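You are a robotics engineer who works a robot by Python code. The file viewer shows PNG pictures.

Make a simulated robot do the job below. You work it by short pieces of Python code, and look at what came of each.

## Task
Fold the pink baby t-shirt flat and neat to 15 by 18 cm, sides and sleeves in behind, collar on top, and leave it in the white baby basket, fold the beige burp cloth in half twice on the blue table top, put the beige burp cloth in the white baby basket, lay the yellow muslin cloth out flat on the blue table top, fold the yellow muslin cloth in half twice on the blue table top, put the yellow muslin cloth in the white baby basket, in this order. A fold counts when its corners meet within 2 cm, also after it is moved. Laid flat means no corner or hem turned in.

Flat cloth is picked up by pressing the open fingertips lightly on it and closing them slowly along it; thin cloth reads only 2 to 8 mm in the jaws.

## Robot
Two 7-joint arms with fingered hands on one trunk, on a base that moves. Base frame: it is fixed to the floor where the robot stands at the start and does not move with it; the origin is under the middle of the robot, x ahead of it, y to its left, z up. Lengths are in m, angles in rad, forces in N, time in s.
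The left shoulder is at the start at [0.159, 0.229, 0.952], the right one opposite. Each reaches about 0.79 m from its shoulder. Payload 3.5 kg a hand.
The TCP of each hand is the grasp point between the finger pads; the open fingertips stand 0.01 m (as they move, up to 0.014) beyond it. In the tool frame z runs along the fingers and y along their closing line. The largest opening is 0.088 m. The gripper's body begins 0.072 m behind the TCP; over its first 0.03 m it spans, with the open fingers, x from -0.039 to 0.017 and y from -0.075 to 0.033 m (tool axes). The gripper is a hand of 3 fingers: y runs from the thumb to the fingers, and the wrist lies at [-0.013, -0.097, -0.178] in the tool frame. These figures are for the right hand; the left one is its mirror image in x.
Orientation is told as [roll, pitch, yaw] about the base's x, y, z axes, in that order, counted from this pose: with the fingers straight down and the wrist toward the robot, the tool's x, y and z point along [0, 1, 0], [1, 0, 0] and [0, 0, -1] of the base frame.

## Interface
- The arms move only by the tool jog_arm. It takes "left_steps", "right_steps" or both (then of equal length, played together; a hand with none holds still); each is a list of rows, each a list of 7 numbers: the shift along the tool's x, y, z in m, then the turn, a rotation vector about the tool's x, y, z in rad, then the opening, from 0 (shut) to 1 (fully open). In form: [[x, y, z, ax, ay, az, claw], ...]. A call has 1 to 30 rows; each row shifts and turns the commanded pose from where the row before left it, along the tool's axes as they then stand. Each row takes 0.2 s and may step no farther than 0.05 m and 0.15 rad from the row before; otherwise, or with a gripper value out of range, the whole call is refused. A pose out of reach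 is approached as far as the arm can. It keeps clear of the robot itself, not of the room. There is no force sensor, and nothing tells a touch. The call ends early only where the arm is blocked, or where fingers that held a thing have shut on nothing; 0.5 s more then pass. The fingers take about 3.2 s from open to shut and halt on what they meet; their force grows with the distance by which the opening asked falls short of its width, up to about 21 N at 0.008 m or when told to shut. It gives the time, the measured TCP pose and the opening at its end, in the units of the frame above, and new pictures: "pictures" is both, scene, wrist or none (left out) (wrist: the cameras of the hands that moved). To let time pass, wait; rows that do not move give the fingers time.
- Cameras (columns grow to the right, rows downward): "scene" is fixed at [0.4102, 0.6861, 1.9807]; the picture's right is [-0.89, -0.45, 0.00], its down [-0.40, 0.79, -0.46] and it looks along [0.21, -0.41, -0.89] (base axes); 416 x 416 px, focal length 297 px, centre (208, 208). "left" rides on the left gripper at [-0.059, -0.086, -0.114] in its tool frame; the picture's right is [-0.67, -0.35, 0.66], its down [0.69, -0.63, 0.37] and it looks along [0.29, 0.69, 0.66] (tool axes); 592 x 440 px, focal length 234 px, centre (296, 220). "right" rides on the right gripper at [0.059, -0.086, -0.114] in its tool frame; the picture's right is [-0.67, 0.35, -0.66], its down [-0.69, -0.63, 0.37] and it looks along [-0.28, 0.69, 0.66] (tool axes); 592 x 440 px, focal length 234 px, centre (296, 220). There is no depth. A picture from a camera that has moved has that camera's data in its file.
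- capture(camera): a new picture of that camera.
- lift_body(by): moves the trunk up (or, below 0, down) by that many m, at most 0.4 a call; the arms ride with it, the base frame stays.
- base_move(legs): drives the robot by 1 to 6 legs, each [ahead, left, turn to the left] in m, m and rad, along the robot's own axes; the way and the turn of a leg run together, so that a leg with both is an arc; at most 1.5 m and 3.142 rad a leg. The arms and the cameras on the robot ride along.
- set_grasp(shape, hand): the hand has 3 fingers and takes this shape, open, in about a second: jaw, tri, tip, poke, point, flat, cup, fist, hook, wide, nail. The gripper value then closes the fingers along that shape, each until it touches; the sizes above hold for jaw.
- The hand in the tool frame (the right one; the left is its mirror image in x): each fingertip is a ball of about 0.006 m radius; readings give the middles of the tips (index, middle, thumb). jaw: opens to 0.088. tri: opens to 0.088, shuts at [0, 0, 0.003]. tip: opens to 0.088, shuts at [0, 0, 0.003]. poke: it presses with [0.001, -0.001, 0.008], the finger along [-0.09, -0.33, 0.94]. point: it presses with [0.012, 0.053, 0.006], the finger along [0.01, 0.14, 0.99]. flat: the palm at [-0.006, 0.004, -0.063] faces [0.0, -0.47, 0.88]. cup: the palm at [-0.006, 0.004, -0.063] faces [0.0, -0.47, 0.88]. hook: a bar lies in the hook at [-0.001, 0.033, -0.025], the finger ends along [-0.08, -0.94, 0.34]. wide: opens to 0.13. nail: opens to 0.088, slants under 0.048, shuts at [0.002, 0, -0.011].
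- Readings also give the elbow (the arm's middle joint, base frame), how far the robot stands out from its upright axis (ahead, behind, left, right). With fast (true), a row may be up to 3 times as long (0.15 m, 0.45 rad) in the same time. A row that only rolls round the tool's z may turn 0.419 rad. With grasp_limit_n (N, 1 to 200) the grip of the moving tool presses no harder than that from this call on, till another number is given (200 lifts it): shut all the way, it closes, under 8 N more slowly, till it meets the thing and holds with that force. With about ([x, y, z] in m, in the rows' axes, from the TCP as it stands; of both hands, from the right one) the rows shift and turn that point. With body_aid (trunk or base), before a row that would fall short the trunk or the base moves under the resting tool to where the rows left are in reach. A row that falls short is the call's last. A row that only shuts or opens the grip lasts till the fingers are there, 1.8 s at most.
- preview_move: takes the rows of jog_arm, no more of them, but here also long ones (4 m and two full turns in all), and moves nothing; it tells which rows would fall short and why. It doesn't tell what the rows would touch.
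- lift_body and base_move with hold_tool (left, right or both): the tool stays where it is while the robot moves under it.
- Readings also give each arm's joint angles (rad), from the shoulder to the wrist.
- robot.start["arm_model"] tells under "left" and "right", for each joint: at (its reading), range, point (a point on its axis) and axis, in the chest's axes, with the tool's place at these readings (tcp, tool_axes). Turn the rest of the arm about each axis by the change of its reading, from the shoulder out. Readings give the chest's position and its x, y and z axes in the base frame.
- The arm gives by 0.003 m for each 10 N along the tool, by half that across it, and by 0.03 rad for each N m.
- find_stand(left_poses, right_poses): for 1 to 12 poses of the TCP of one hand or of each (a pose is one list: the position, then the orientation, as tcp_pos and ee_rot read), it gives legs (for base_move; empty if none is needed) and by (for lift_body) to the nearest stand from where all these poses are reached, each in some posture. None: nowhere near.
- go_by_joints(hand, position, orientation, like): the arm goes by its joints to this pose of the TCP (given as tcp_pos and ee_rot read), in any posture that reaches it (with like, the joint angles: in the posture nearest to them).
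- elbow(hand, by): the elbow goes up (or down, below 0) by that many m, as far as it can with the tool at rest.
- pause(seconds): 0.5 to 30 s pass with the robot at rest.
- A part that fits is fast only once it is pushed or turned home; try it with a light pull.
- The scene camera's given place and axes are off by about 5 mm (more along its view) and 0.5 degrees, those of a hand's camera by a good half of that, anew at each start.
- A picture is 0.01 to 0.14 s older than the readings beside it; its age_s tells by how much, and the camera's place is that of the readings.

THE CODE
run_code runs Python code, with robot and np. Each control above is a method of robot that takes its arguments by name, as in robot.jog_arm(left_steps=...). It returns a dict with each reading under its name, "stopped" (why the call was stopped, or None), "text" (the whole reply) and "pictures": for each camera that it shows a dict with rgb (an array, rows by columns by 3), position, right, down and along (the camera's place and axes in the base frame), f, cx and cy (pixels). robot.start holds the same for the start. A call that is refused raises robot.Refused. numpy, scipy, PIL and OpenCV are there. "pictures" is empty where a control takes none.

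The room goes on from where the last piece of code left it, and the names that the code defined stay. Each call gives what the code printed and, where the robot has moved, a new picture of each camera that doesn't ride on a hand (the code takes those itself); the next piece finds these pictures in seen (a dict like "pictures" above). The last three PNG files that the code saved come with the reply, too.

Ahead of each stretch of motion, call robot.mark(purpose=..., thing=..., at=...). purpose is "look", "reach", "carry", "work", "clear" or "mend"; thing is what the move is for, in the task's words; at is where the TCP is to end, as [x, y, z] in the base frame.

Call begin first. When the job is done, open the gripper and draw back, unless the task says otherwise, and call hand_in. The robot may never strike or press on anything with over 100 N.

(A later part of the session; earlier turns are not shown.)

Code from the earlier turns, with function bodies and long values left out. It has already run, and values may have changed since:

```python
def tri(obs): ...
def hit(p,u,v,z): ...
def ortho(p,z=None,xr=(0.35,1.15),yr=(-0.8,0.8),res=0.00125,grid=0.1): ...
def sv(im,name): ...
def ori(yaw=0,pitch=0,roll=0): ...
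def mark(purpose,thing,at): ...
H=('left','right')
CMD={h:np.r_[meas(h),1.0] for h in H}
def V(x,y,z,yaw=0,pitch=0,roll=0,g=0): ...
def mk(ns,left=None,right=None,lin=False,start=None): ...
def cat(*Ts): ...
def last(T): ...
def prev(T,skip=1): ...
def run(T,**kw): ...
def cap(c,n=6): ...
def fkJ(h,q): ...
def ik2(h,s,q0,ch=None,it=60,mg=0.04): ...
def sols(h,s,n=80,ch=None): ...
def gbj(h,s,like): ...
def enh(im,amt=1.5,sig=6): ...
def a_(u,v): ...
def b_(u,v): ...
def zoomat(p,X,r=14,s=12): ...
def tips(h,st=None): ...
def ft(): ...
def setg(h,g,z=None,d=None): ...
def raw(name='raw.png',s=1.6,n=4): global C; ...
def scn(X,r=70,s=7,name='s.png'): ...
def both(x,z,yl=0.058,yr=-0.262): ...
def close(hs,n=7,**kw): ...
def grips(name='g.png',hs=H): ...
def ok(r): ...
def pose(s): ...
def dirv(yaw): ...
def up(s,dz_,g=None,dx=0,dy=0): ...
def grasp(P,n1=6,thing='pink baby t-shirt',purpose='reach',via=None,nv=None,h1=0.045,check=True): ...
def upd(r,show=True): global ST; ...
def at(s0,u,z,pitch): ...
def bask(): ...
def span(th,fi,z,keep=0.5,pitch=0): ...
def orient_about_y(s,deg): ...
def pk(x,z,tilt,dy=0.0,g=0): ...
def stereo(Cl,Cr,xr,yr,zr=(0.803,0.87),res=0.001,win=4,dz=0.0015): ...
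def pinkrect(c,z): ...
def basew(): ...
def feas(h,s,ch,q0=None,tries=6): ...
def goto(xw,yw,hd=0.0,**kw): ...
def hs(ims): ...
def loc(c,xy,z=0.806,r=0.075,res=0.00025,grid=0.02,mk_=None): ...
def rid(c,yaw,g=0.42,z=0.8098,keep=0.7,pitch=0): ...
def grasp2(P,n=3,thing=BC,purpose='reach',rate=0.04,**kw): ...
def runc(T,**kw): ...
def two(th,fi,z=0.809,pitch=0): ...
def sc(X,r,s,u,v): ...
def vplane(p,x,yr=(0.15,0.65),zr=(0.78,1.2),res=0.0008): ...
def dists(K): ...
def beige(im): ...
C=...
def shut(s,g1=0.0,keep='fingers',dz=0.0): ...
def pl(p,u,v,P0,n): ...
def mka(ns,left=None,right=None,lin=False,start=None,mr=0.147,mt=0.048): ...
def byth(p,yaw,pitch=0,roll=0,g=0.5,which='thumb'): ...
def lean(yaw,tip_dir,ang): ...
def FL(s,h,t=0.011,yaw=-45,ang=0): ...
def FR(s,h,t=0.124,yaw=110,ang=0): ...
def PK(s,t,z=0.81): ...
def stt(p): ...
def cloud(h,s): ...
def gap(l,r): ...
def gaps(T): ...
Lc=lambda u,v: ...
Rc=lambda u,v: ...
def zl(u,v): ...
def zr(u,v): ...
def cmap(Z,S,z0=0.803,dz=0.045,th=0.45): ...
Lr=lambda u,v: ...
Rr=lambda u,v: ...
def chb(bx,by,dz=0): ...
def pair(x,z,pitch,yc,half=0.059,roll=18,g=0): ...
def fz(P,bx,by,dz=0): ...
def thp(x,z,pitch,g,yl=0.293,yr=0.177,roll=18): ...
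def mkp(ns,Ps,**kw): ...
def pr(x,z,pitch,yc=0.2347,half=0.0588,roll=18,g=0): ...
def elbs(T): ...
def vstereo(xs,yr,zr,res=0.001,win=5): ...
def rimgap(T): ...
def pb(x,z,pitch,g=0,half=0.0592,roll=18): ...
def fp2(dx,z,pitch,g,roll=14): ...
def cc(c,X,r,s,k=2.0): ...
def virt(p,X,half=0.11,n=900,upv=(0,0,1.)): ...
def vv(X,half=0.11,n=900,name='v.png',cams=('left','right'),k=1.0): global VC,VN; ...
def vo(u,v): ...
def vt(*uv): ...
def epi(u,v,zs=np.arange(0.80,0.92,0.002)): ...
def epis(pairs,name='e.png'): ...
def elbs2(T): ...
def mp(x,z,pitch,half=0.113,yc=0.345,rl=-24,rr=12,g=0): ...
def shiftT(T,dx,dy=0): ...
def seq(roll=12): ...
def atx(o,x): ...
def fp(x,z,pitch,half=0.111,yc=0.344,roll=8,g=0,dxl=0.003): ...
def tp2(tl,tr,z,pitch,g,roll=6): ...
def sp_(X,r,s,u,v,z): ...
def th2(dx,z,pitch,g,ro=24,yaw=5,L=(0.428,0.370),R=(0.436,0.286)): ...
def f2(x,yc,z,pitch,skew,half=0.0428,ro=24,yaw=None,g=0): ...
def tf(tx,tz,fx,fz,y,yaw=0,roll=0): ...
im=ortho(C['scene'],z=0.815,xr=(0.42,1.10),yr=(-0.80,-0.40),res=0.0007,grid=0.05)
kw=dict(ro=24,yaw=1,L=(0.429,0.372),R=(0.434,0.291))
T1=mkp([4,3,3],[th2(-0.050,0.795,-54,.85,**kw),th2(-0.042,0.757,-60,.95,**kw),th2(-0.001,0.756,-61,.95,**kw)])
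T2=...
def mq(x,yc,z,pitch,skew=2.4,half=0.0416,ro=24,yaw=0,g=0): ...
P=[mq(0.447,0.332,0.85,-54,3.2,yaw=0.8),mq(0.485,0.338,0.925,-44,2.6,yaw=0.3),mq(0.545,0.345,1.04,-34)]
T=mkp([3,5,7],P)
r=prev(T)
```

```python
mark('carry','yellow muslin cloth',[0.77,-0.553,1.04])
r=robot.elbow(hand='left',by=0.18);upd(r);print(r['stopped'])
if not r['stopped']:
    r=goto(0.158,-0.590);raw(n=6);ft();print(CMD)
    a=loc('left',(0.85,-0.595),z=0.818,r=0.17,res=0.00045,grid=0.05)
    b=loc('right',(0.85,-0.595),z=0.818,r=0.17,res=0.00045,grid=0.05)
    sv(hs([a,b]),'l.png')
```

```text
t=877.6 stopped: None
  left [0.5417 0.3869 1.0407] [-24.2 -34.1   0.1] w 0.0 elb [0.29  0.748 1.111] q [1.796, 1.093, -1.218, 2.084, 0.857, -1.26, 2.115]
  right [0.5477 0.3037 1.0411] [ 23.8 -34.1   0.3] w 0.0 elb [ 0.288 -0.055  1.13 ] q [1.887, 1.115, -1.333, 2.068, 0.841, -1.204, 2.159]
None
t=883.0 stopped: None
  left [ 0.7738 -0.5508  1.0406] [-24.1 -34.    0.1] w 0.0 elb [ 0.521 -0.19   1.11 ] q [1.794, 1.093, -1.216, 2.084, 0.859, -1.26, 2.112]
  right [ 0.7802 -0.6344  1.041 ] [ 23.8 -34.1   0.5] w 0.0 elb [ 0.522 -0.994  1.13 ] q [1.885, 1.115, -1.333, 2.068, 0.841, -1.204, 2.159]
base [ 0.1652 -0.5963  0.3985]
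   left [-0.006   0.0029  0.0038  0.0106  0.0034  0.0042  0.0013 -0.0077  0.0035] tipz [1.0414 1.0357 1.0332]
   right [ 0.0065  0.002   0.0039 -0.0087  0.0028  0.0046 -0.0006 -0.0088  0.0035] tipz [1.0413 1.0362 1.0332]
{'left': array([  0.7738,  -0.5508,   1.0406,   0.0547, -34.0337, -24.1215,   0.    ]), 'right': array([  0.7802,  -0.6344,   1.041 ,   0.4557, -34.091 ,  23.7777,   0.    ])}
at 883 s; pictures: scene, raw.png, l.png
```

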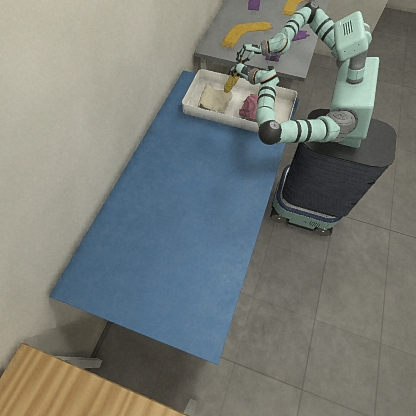

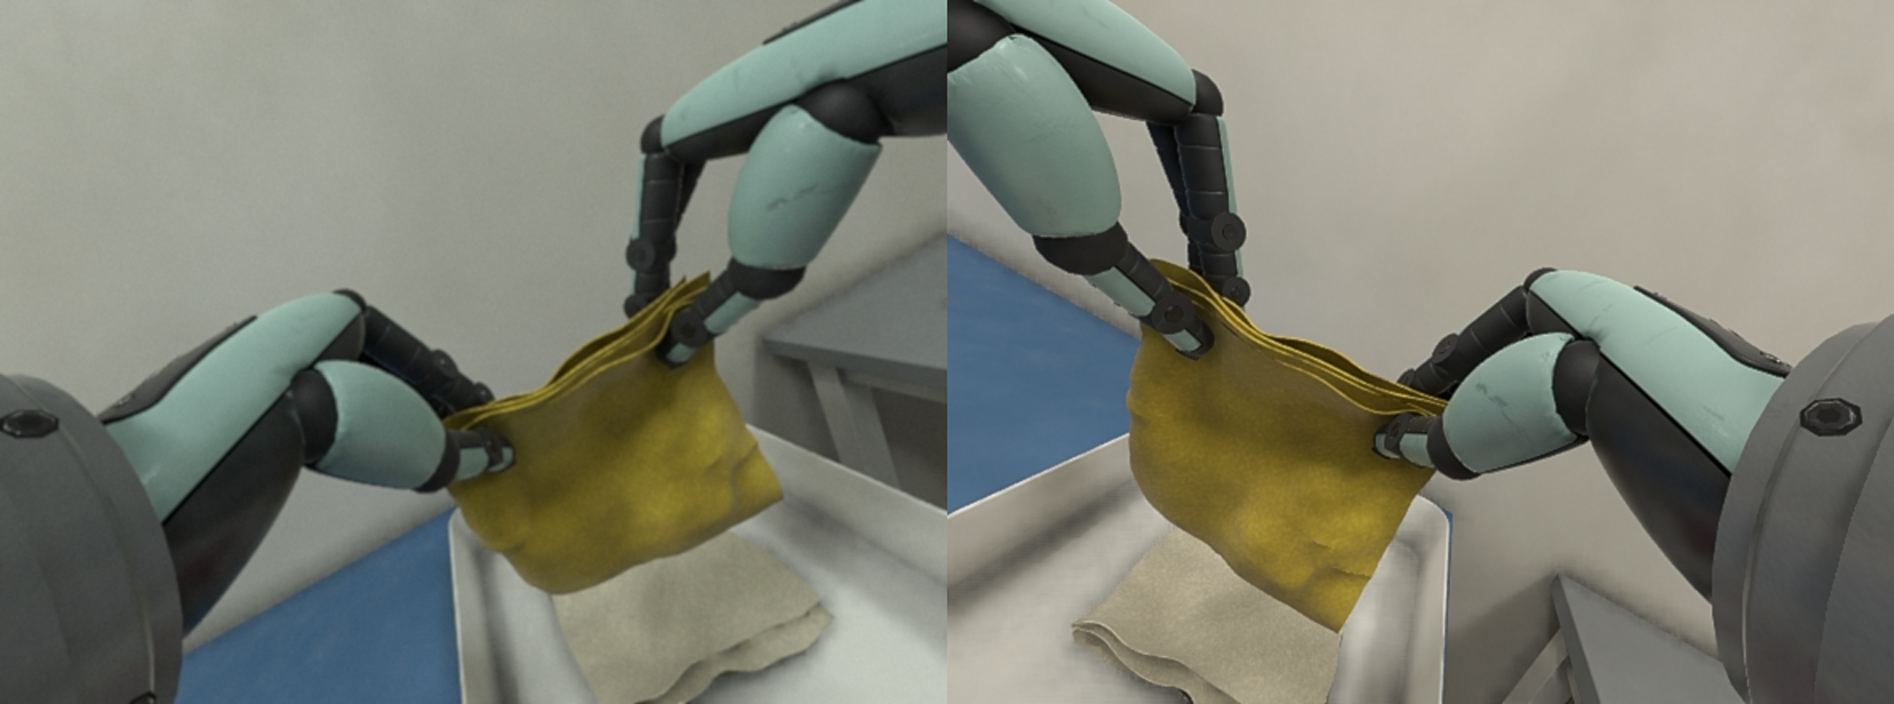

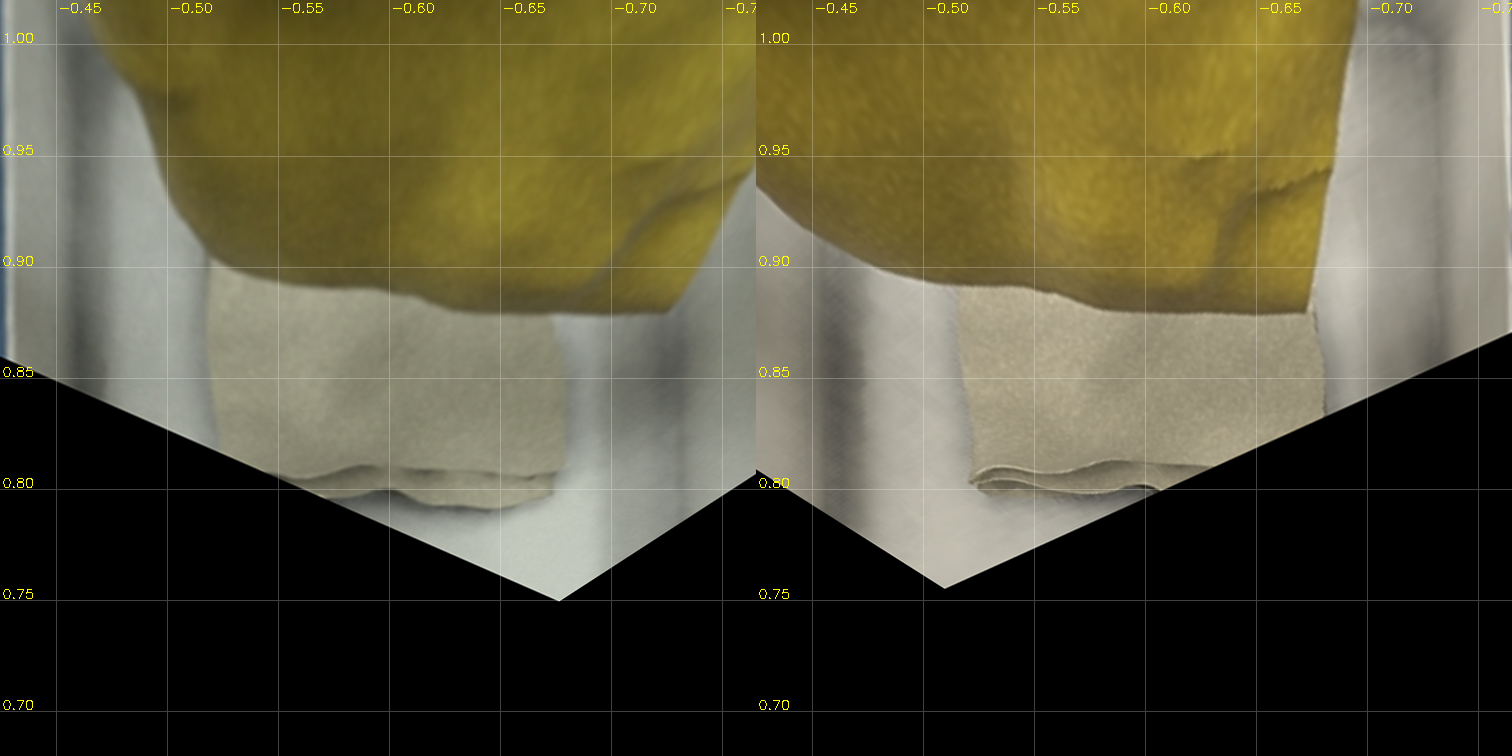

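```python
x,e=tri([Lr(783,496),Rr(1341,632)]);print('low right corner',x,e,x-CMD['right'][:3])
x,e=tri([Lr(545,592),Rr(1150,503)]);print('low left',x,e,x-CMD['left'][:3])
yc=-0.600
def mb(x,z,pitch,ro=24,g=0): return f2(x,yc,z,pitch,3.5,0.0418,ro,0.2,g)
P=[mb(0.86,0.995,-46),mb(0.897,0.94,-54),mb(0.897,0.918,-54)]
T=mkp([5,5,2],P)
P2=[mb(0.880,0.885,-47),mb(0.866,0.860,-40),mb(0.861,0.846,-35)]
T2=mkp([3,3,3],P2,start=last(T))
TT=cat(T,T2);gaps(TT);print(rimgap(TT));elbs2(TT);r=prev(TT)
```

```text
low right corner [ 0.7745 -0.6541  0.94  ] [0.0012, 0.0012] [-0.0058 -0.0197 -0.101 ]
low left [ 0.8151 -0.5302  0.911 ] [0.002, 0.002] [ 0.0412  0.0206 -0.1296]
min gap 0.033 at row 6
rim gap 0.000
0.00028634051232429014
{'left': ([0.54, -0.24, 0.97], 0.0003, [1.43, 0.79, -1.32, 1.61, 0.18, -0.89, 2.18]), 'right': ([0.55, -0.96, 0.99], 0.0003, [1.48, 0.85, -1.4, 1.62, 0.15, -0.86, 2.27])}
left n 21 max step (np.float64(0.025), np.float64(0.054))
right n 21 max step (np.float64(0.025), np.float64(0.054))
every row is in reach
left fingertips at the last pose, as now bent (base frame): [[0.924, -0.455, 0.847], [0.927, -0.439, 0.841], [0.916, -0.449, 0.839]]
right fingertips at the last pose, as now bent (base frame): [[0.937, -0.523, 0.846], [0.943, -0.536, 0.842], [0.93, -0.53, 0.839]]
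at 883 s; pictures: scene
```

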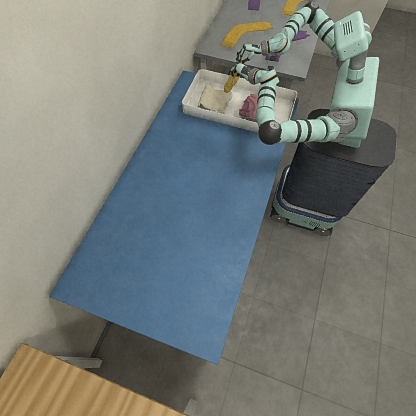

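```python
def rg(p):
    out=[]
    for h in H:
        c=cloud(h,p[h]);m=np.min([np.hypot(c[:,1]-yy,np.maximum(c[:,2]-0.872,0))-c[:,3] for yy in (-0.45,-0.74)],axis=0)
        out.append(round(float(m.min()),3))
    c=np.vstack([cloud(h,p[h]) for h in H]);k=c[:,0]<0.77
    return out,round(float((c[k,2]-c[k,3]).min()),3) if k.any() else None,round(gap(p['left'],p['right']),3)
yc=-0.597
for (x,z,pit) in [(0.94,0.945,-48),(0.915,0.92,-46),(0.888,0.895,-40),(0.868,0.868,-33),(0.858,0.846,-28),(0.858,0.846,-24)]:
    print(x,z,pit,[rg(mb(x,z,pit,ro)) for ro in (24,22)])
```

```text
0.94 0.945 -48 [([0.063, 0.062], 0.932, 0.033), ([0.066, 0.065], 0.934, 0.024)]
0.915 0.92 -46 [([0.045, 0.043], 0.909, 0.033), ([0.048, 0.046], 0.911, 0.024)]
0.888 0.895 -40 [([0.036, 0.033], 0.895, 0.033), ([0.039, 0.036], 0.896, 0.024)]
0.868 0.868 -33 [([0.025, 0.022], 0.879, 0.033), ([0.029, 0.026], 0.88, 0.024)]
0.858 0.846 -28 [([0.017, 0.013], 0.866, 0.033), ([0.021, 0.017], 0.868, 0.024)]
0.858 0.846 -24 [([0.021, 0.018], 0.873, 0.033), ([0.025, 0.022], 0.875, 0.024)]
at 883 s; pictures: none, as the robot has not moved
```

```python
P=[mb(0.875,1.005,-43,23.5),mb(0.935,0.952,-48,23)]
T=mkp([6,6],P);gaps(T);rimgap(T);elbs2(T);r=prev(T)
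if ok(r):
    mark('carry','yellow muslin cloth',[0.856,-0.555,0.848]);run(T);raw(n=6)
    vv(np.array([0.92,-0.598,0.85]),half=0.12,n=900)
```

```text
min gap 0.028 at row 11
rim gap 0.070
{'left': ([0.56, -0.26, 1.01], 0.0003, [1.56, 0.74, -1.24, 1.37, 0.04, -0.73, 2.1]), 'right': ([0.56, -0.93, 1.03], 0.0003, [1.6, 0.78, -1.32, 1.37, 0.02, -0.72, 2.19])}
left n 12 max step (np.float64(0.023), np.float64(0.035))
right n 12 max step (np.float64(0.023), np.float64(0.035))
every row is in reach
left fingertips at the last pose, as now bent (base frame): [[0.997, -0.443, 0.954], [1.001, -0.427, 0.949], [0.99, -0.437, 0.944]]
right fingertips at the last pose, as now bent (base frame): [[1.01, -0.511, 0.953], [1.017, -0.524, 0.95], [1.004, -0.518, 0.944]]
t=885.9 stopped: None
  left [ 0.9323 -0.5546  0.952 ] [-22.7 -47.8   0.1] w 0.0 elb [ 0.557 -0.257  1.013] q [1.55, 0.747, -1.22, 1.398, 0.061, -0.75, 2.073]
  right [ 0.9377 -0.638   0.9515] [ 23.2 -48.    0.1] w 0.0 elb [ 0.562 -0.934  1.025] q [1.585, 0.785, -1.292, 1.393, 0.026, -0.735, 2.168]
   err left [-0.2  0.7  0.  -0.1  0.2  0.3]
   err right [ 0.1  0.7 -0.5 -0.1 -0.   0.2]
at 886 s; pictures: scene, raw.png, v.png
```

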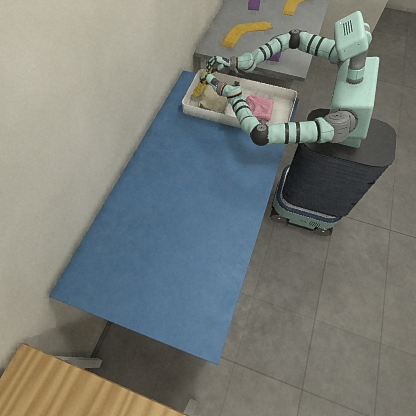

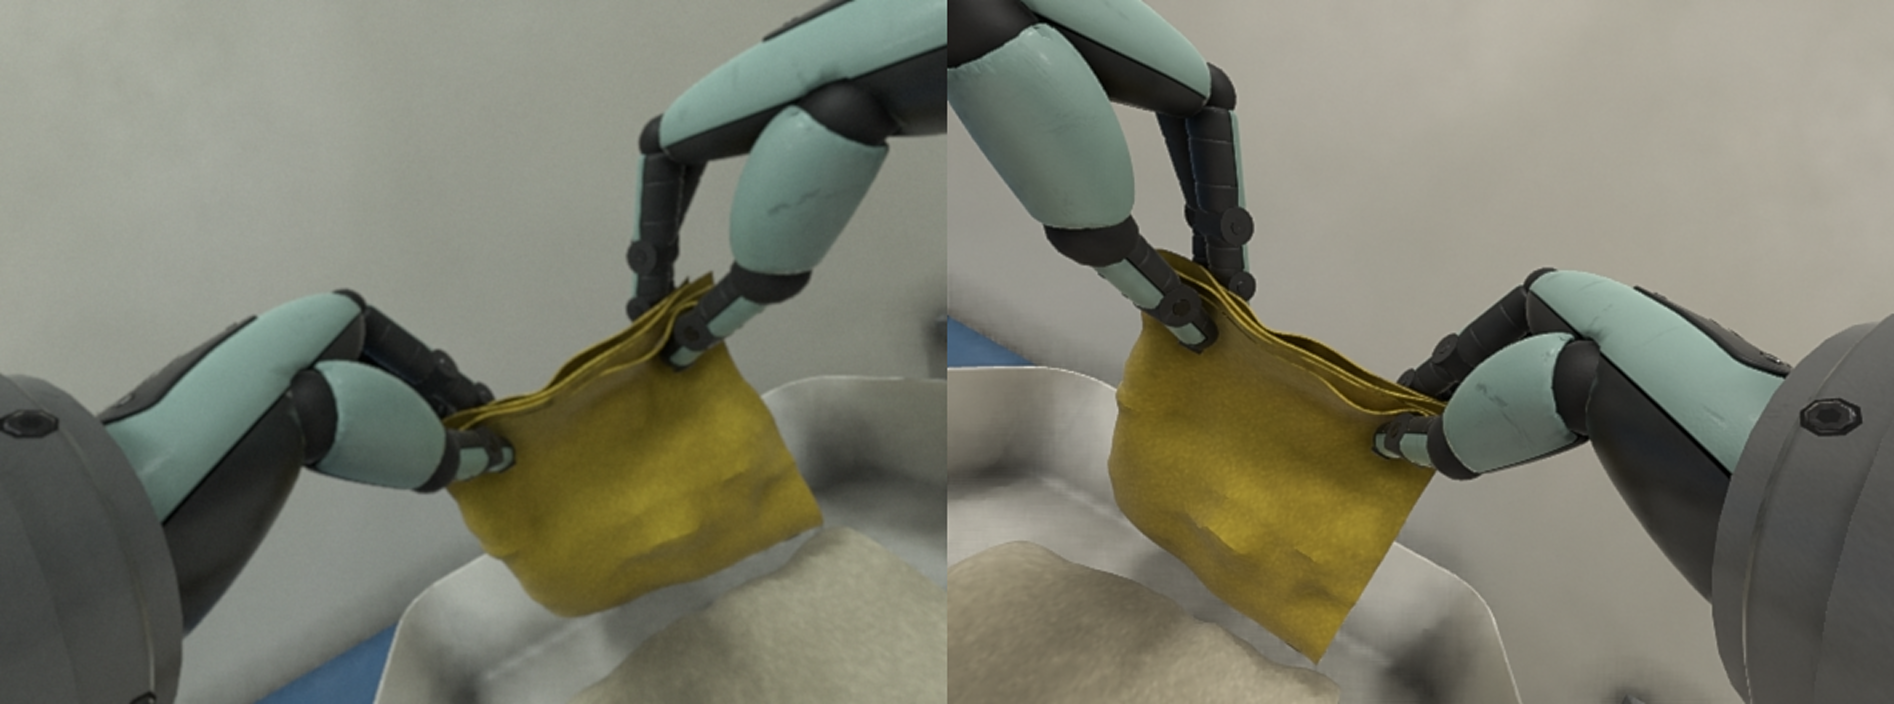

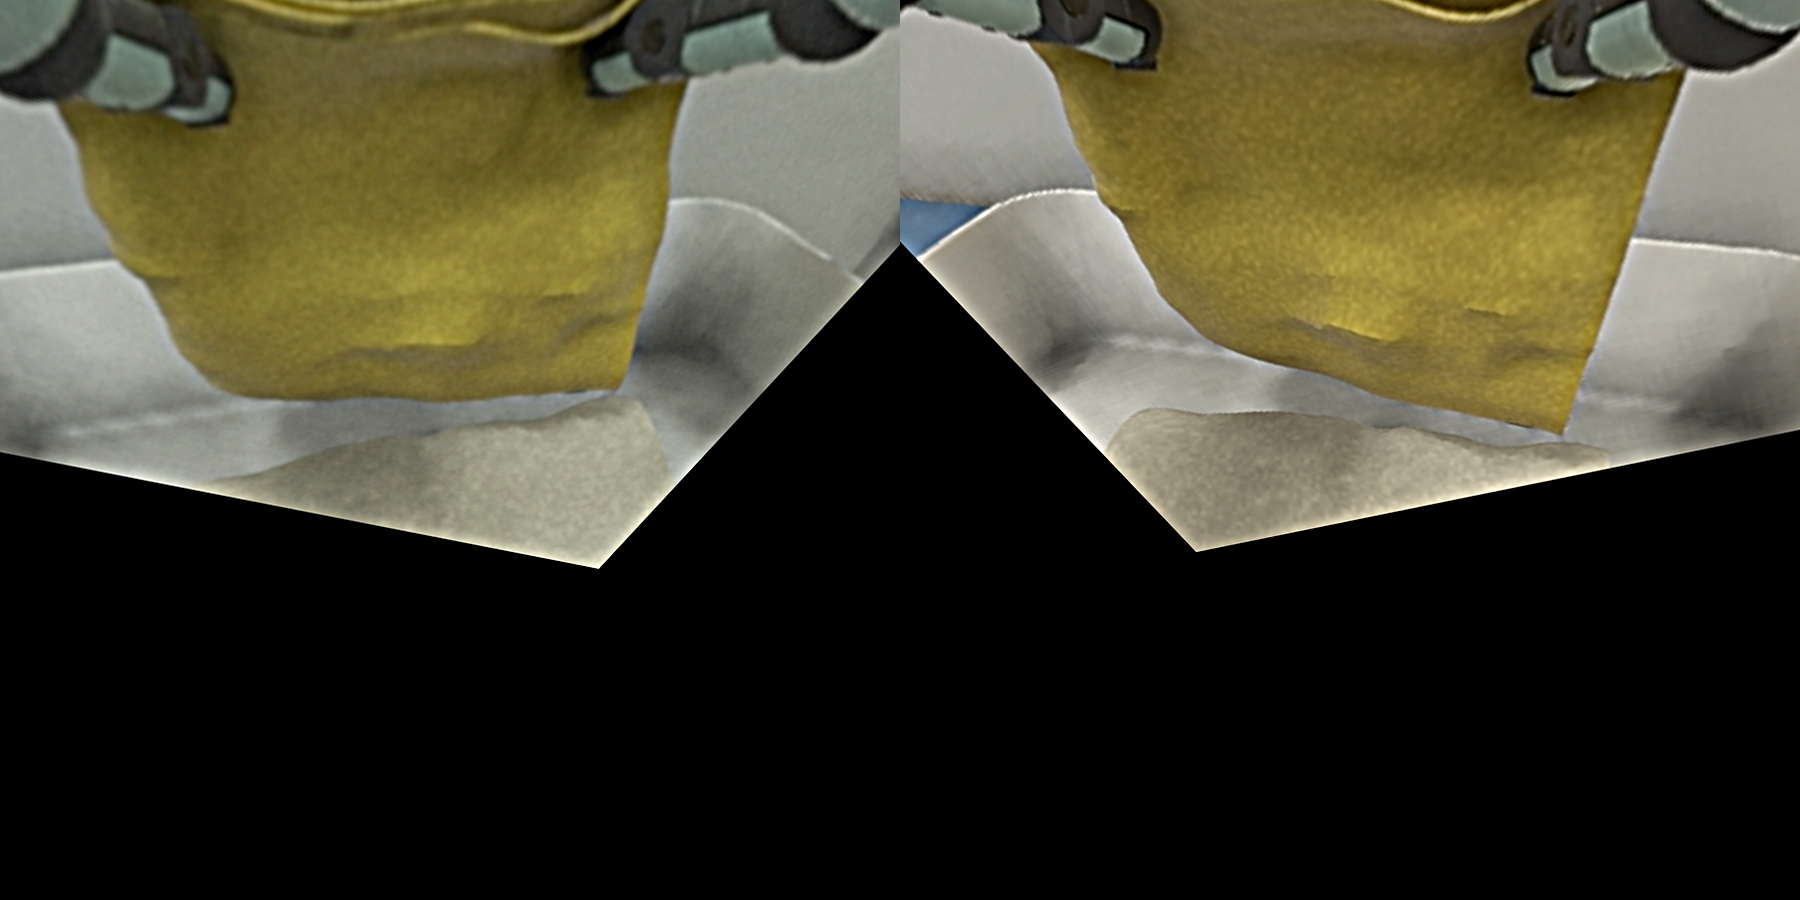

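```python
print('low R',end=' ');vt(620,388,1563,434)
print('low mid',end=' ');vt(420,401,1385,396)
print('low L',end=' ');vt(235,395,1215,347)
print('burp ridge',end=' ');vt(420,436,1385,427)
print('burp far R',end=' ');vt(635,400,1595,449)
for z in (0.815,0.825,0.835): print(z,hit(*vo(1145,410),z),hit(*vo(640,403),z),hit(*vo(420,436),z))
```

```text
low R [ 0.9357 -0.6529  0.8515] [0.0011, 0.0011]
low mid [ 0.9685 -0.5989  0.8312] [0.0006, 0.0006]
low L [ 0.9663 -0.5412  0.8444] [0.0001, 0.0001]
burp ridge [ 0.9712 -0.5989  0.8147] [0.0013, 0.0013]
burp far R [ 0.9454 -0.6643  0.839 ] [0.0018, 0.0018]
0.815 [ 0.9628 -0.5114  0.815 ] [ 0.9691 -0.6815  0.815 ] [ 0.9689 -0.5986  0.815 ]
0.825 [ 0.9517 -0.5188  0.825 ] [ 0.9573 -0.6742  0.825 ] [ 0.9571 -0.5965  0.825 ]
0.835 [ 0.9405 -0.5262  0.835 ] [ 0.9454 -0.667   0.835 ] [ 0.9452 -0.5945  0.835 ]
at 886 s; pictures: none, as the robot has not moved
```

```python
P=[mb(0.928,0.935,-48,23),mb(0.903,0.917,-45,23),mb(0.874,0.891,-39,23),mb(0.855,0.864,-32,23),mb(0.848,0.846,-26,23)]
T=mkp([3,3,3,3,3],P);gaps(T);rimgap(T);elbs2(T);r=prev(T)
if ok(r):
    mark('carry','yellow muslin cloth',P[-1]['left'][:3]);run(T);raw(n=6);ft()
    vv(np.array([0.86,-0.598,0.835]),half=0.11,n=900);scn([0.85,-0.6,0.83],r=35,s=12)
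```

```text
min gap 0.028 at row 5
rim gap 0.017
{'left': ([0.54, -0.23, 0.99], 0.0003, [1.47, 0.82, -1.3, 1.65, 0.48, -0.93, 2.03]), 'right': ([0.55, -0.96, 1.01], 0.0003, [1.53, 0.86, -1.4, 1.65, 0.46, -0.88, 2.1])}
left n 15 max step (np.float64(0.014), np.float64(0.044))
right n 15 max step (np.float64(0.014), np.float64(0.044))
every row is in reach
left fingertips at the last pose, as now bent (base frame): [[0.911, -0.454, 0.846], [0.912, -0.438, 0.84], [0.901, -0.448, 0.84]]
right fingertips at the last pose, as now bent (base frame): [[0.924, -0.522, 0.846], [0.929, -0.535, 0.841], [0.915, -0.529, 0.84]]
t=889.3 stopped: None
  left [ 0.8456 -0.5548  0.8461] [-23.  -26.    0.5] w 0.0 elb [ 0.543 -0.229  0.999] q [1.477, 0.831, -1.304, 1.672, 0.483, -0.953, 2.044]
  right [ 0.8499 -0.6378  0.8459] [ 22.9 -26.    0.2] w 0.0 elb [ 0.549 -0.961  1.019] q [1.543, 0.873, -1.405, 1.674, 0.463, -0.908, 2.122]
   err left [ 0.2  0.5  0.1  0.3 -0.  -0. ]
   err right [-0.6  0.9 -0.1 -0.  -0.  -0.1]
   left [-0.006   0.0029  0.0038  0.0106  0.0034  0.0042  0.0013 -0.0077  0.0035] tipz [0.8463 0.8404 0.8394]
   right [ 0.0065  0.0019  0.003  -0.0087  0.0028  0.0046 -0.0006 -0.0088  0.0035] tipz [0.8465 0.8403 0.8389]
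at 889 s; pictures: scene, raw.png, v.png, s.png
```

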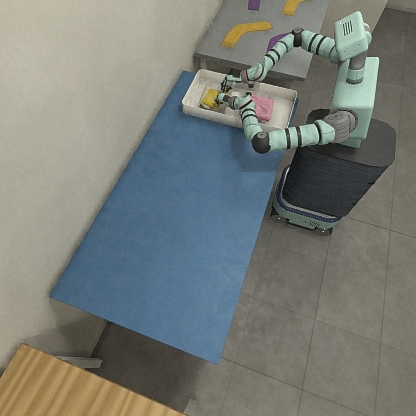

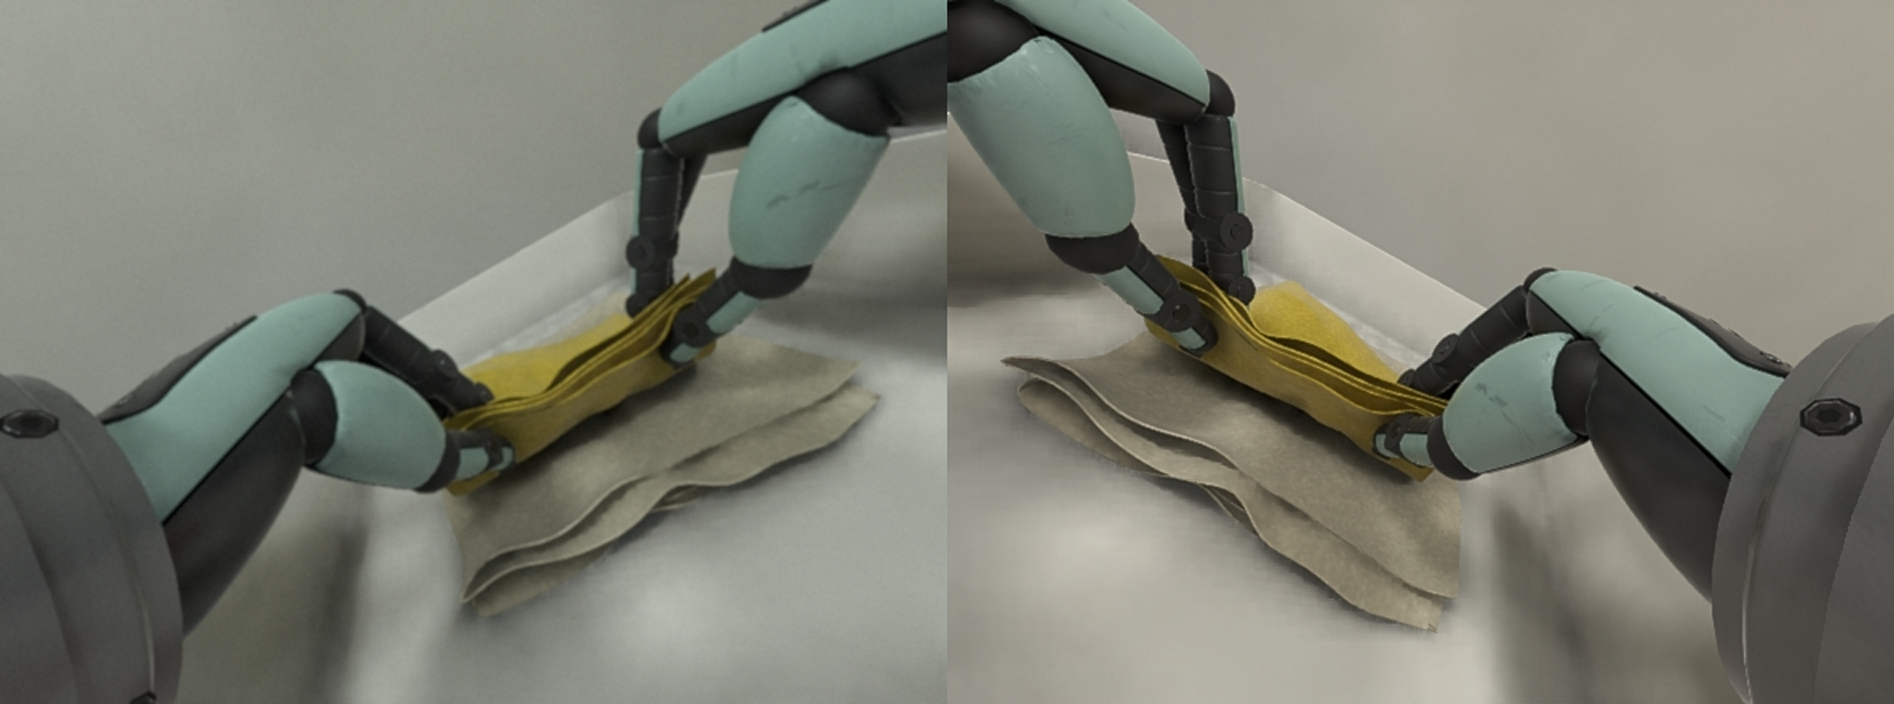

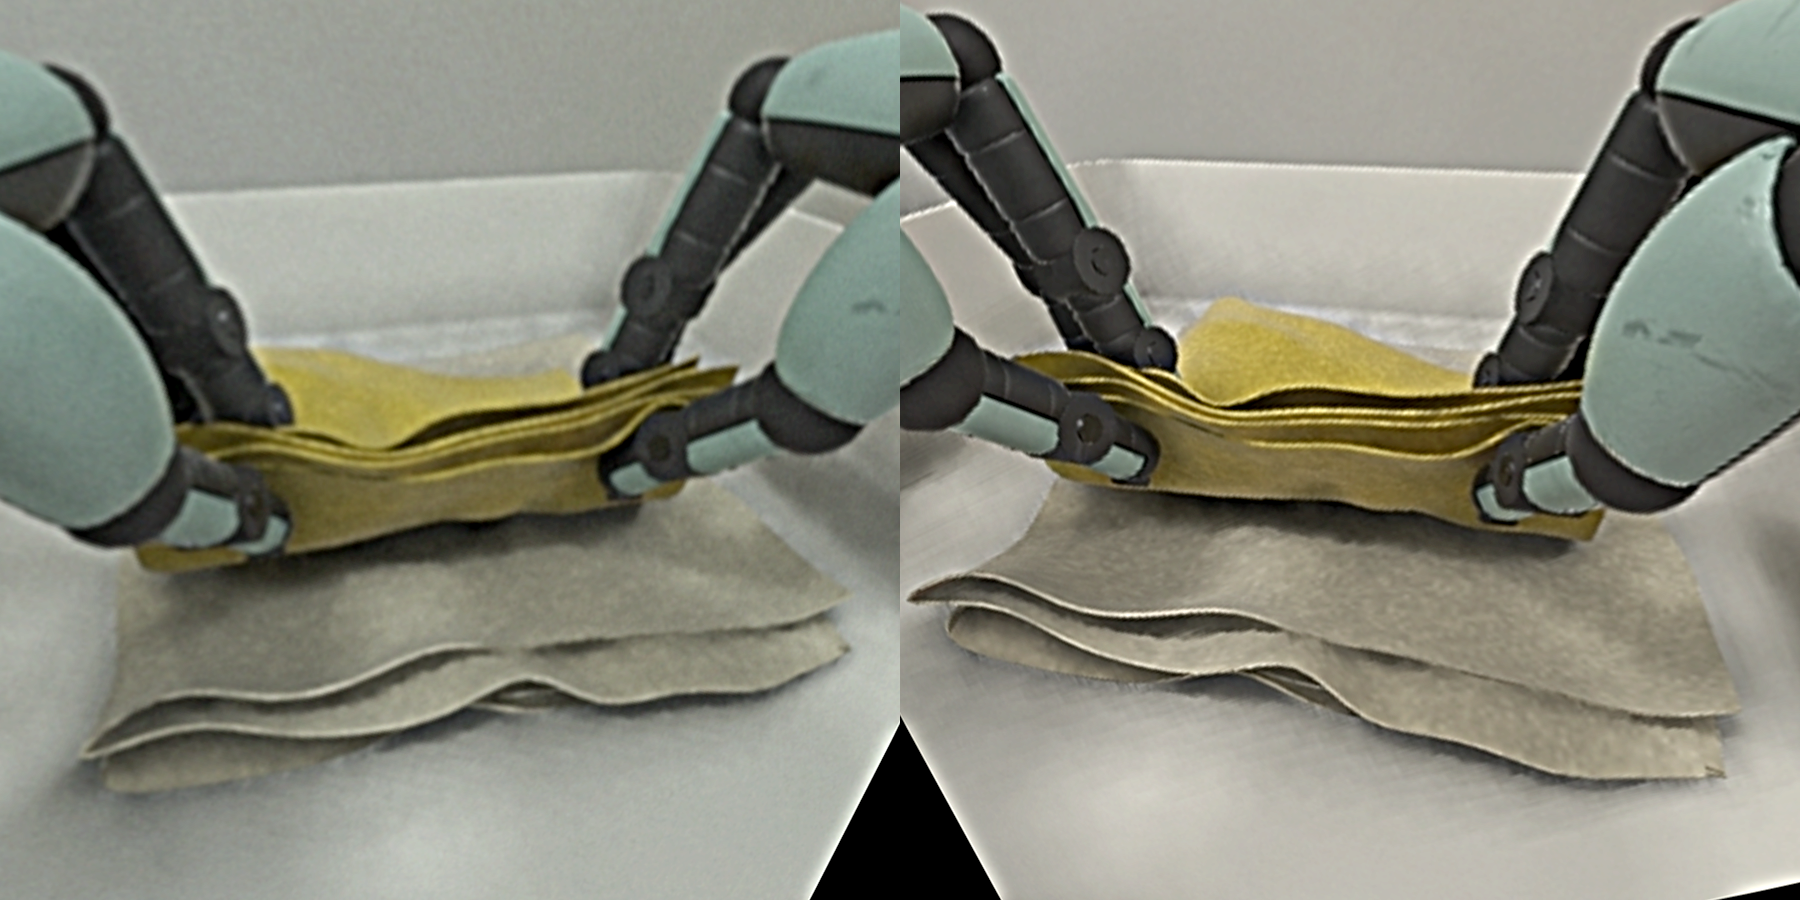

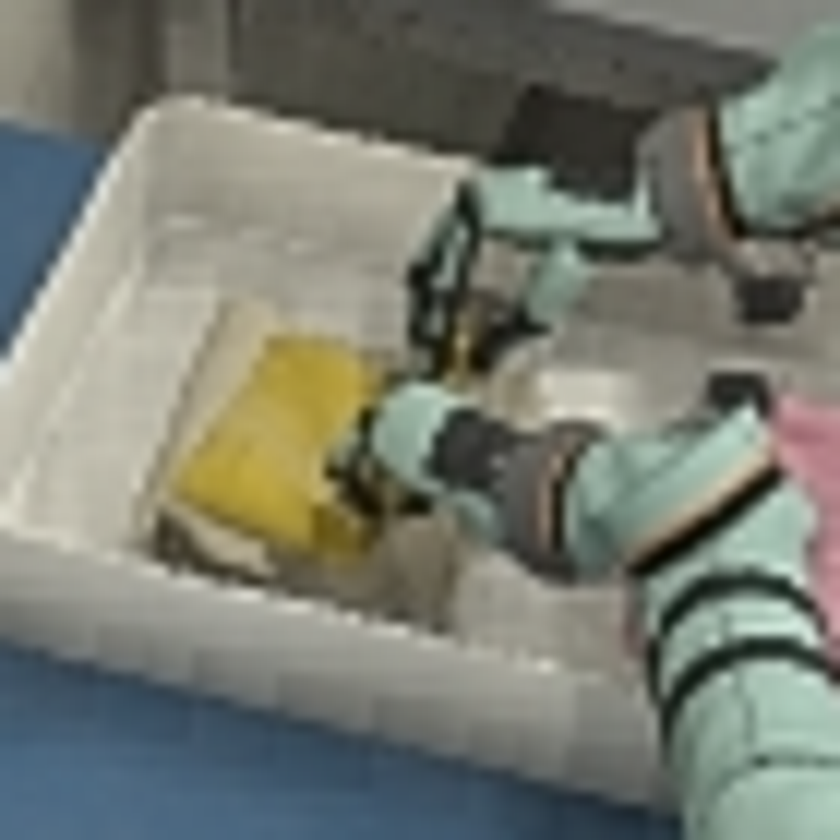

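```python
P0=mb(0.843,0.838,-20,23)
fp_={h:P0[h][:3]+ori(*P0[h][3:6])@np.array([0,0.006,0.0025]) for h in H};print(fp_)
def rl(pitch,g,dz=0,dx=0): return {h:byth(fp_[h]+[dx,0,dz],0.2,pitch,P0[h][5],g,'fingers') for h in H}
P=[P0,rl(-12,0.22),rl(-4,0.62,0.002)]
T=mkp([3,4,6],P,lin=True)
U=rl(-10,0.62,0.032,-0.006)
T2=mkp([3],[U],start=last(T))
TT=cat(T,T2);gaps(TT);rimgap(TT);elbs2(TT);r=prev(TT)
if ok(r):
    mark('carry','yellow muslin cloth',P0['left'][:3]);runc(T)
    mark('clear','yellow muslin cloth',U['left'][:3]);run(T2);raw(n=8);ft()
    vv(np.array([0.84,-0.598,0.825]),half=0.105,n=900);scn([0.85,-0.6,0.83],r=35,s=12)
```

```text
{'left': array([ 0.8469, -0.5562,  0.8379]), 'right': array([ 0.852 , -0.6377,  0.8379])}
min gap 0.028 at row 2
rim gap 0.018
{'left': ([0.55, -0.23, 1.0], 0.0003, [1.66, 0.9, -1.39, 1.72, 1.01, -0.99, 1.92]), 'right': ([0.55, -0.96, 1.02], 0.0003, [1.75, 0.94, -1.53, 1.72, 1.0, -0.89, 1.97])}
left n 16 max step (np.float64(0.013), np.float64(0.05))
right n 16 max step (np.float64(0.013), np.float64(0.05))
every row is in reach
left fingertips at the last pose, as now bent (base frame): [[0.874, -0.458, 0.866], [0.873, -0.443, 0.858], [0.862, -0.453, 0.862]]
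right fingertips at the last pose, as now bent (base frame): [[0.886, -0.527, 0.867], [0.89, -0.54, 0.86], [0.876, -0.534, 0.862]]
t=892.4 stopped: None
  left [ 0.8136 -0.555   0.8403] [-23.1  -3.9   0.1] w 0.0542 elb [ 0.551 -0.234  1.052] q [1.669, 0.869, -1.428, 1.635, 1.14, -0.939, 1.822]
  right [ 0.8189 -0.638   0.8402] [23.2 -4.2  0.1] w 0.0527 elb [ 0.555 -0.951  1.074] q [1.751, 0.902, -1.559, 1.635, 1.129, -0.841, 1.862]
   err left [ 0.1  0.4  0.4 -0.1  0.1 -0.1]
   err right [ 0.3  0.8  0.3 -0.1 -0.2  0.2]
t=893.5 stopped: None
  left [ 0.8082 -0.5553  0.866 ] [-23.2 -10.2   0.2] w 0.0552 elb [ 0.546 -0.224  1.056] q [1.66, 0.911, -1.389, 1.744, 0.998, -0.998, 1.936]
  right [ 0.8133 -0.6385  0.8664] [23.2 -9.9  0.1] w 0.0533 elb [ 0.549 -0.963  1.083] q [1.765, 0.949, -1.543, 1.742, 0.99, -0.895, 1.99]
   err left [ 0.5  0.1 -0.4 -0.  -0.2 -0.2]
   err right [ 0.5  0.3  0.  -0.1  0.1  0.2]
   left [-0.0045  0.0333  0.0038  0.0101  0.0337  0.0031 -0.0003 -0.0337  0.0033] tipz [0.8702 0.8652 0.8572]
   right [ 0.0055  0.0326  0.0025 -0.0097  0.0338  0.003   0.0002 -0.0341  0.0018] tipz [0.8719 0.8657 0.859 ]
at 893 s; pictures: scene, raw.png, v.png, s.png
```

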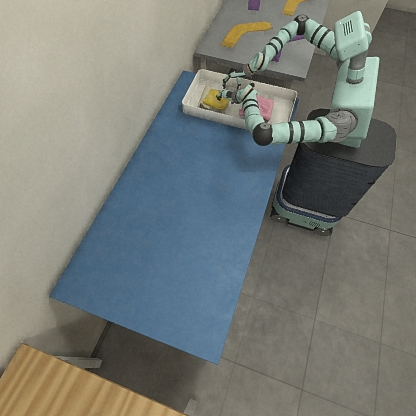

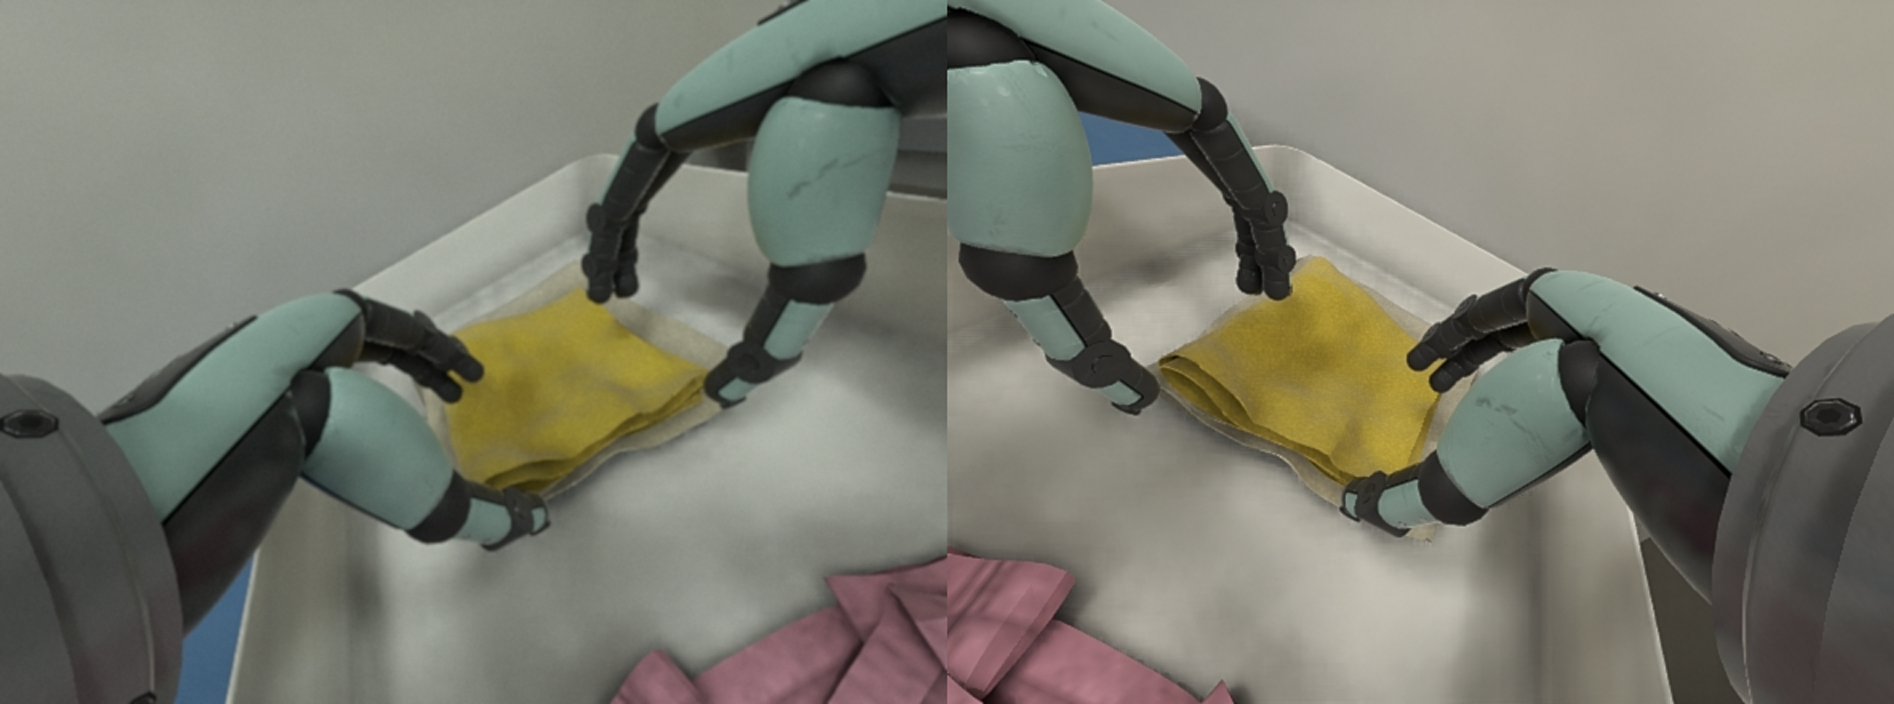

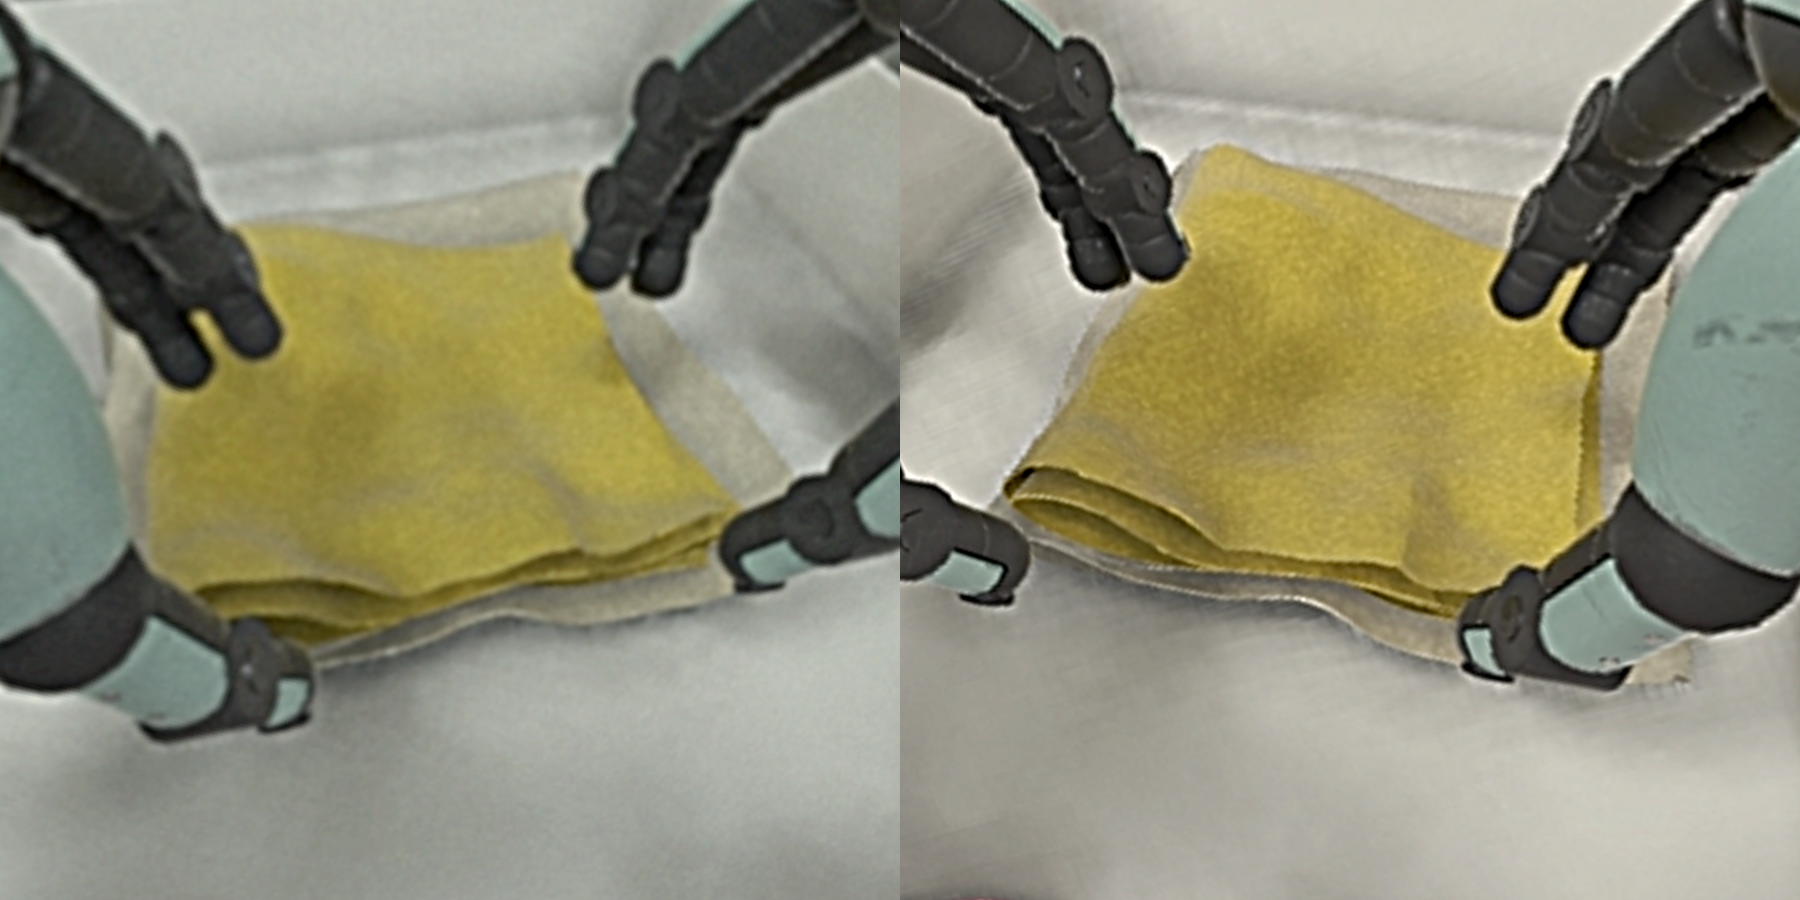

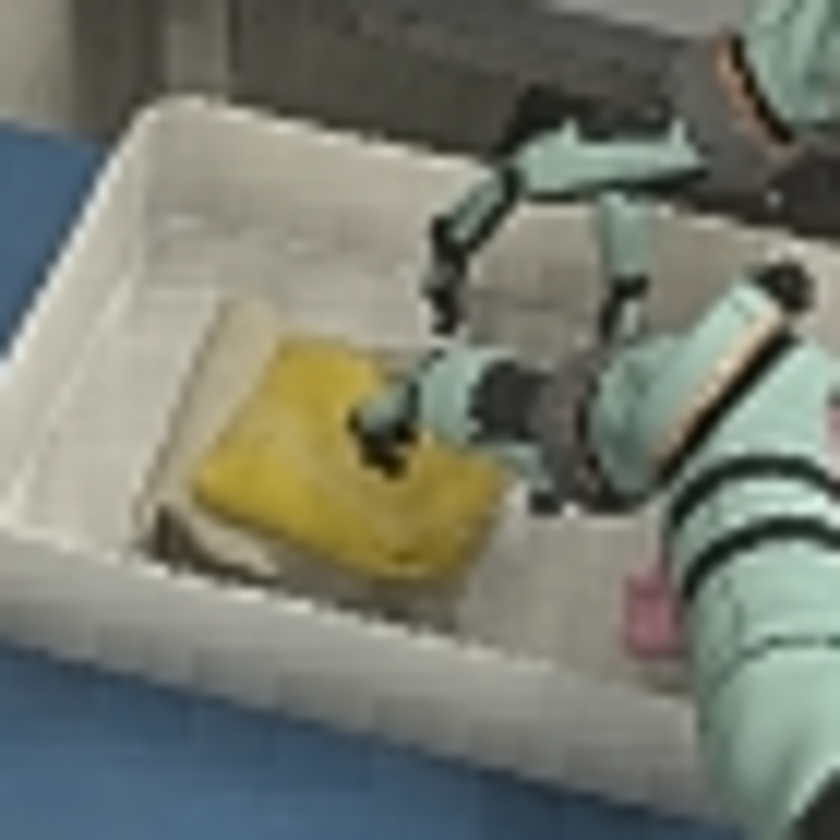

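```python
A=dict(left=V(0.795,-0.553,0.893,0,-16,-23,0.7),right=V(0.812,-0.655,0.905,4,-13,20,0.7))
B=dict(left=V(0.785,-0.548,0.905,-4,-22,-22,0.8),right=V(0.835,-0.745,0.945,32,-16,6,0.8))
T=mkp([3,6],[A,B]);gaps(T);rimgap(T);elbs2(T);r=prev(T)
if ok(r):
    mark('clear','yellow muslin cloth',B['right'][:3]);run(T);raw(n=10)
    vv(np.array([0.86,-0.61,0.825]),half=0.11,n=900)
    vv(np.array([0.81,-0.66,0.82]),half=0.035,n=900,name='v2.png')
```

```text
min gap 0.032 at row 0
rim gap 0.043
{'left': ([0.55, -0.22, 1.06], 0.0001, [1.62, 1.01, -1.34, 1.94, 0.76, -1.03, 2.02]), 'right': ([0.55, -0.96, 1.09], 0.0003, [1.92, 1.21, -1.64, 1.59, 1.83, -0.52, 0.43])}
left n 9 max step (np.float64(0.013), np.float64(0.045))
right n 9 max step (np.float64(0.023), np.float64(0.113))
every row is in reach
left fingertips at the last pose, as now bent (base frame): [[0.878, -0.452, 0.916], [0.879, -0.437, 0.911], [0.816, -0.45, 0.89]]
right fingertips at the last pose, as now bent (base frame): [[0.942, -0.612, 0.952], [0.951, -0.623, 0.951], [0.895, -0.657, 0.934]]
t=895.7 stopped: None
  left [ 0.785  -0.5482  0.9049] [-21.9 -21.9  -4.1] w 0.0714 elb [ 0.53  -0.196  1.062] q [1.637, 1.018, -1.354, 1.958, 0.761, -1.044, 2.037]
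  right [ 0.8353 -0.7451  0.9458] [  6.3 -16.2  32. ] w 0.0695 elb [ 0.502 -1.02   1.131] q [1.885, 1.229, -1.581, 1.609, 1.805, -0.552, 0.459]
   err left [-0.  -0.2 -0.1 -0.1  0.1  0.1]
   err right [ 0.3 -0.1  0.8 -0.  -0.2  0.3]
at 896 s; pictures: scene, raw.png, v.png, v2.png
```

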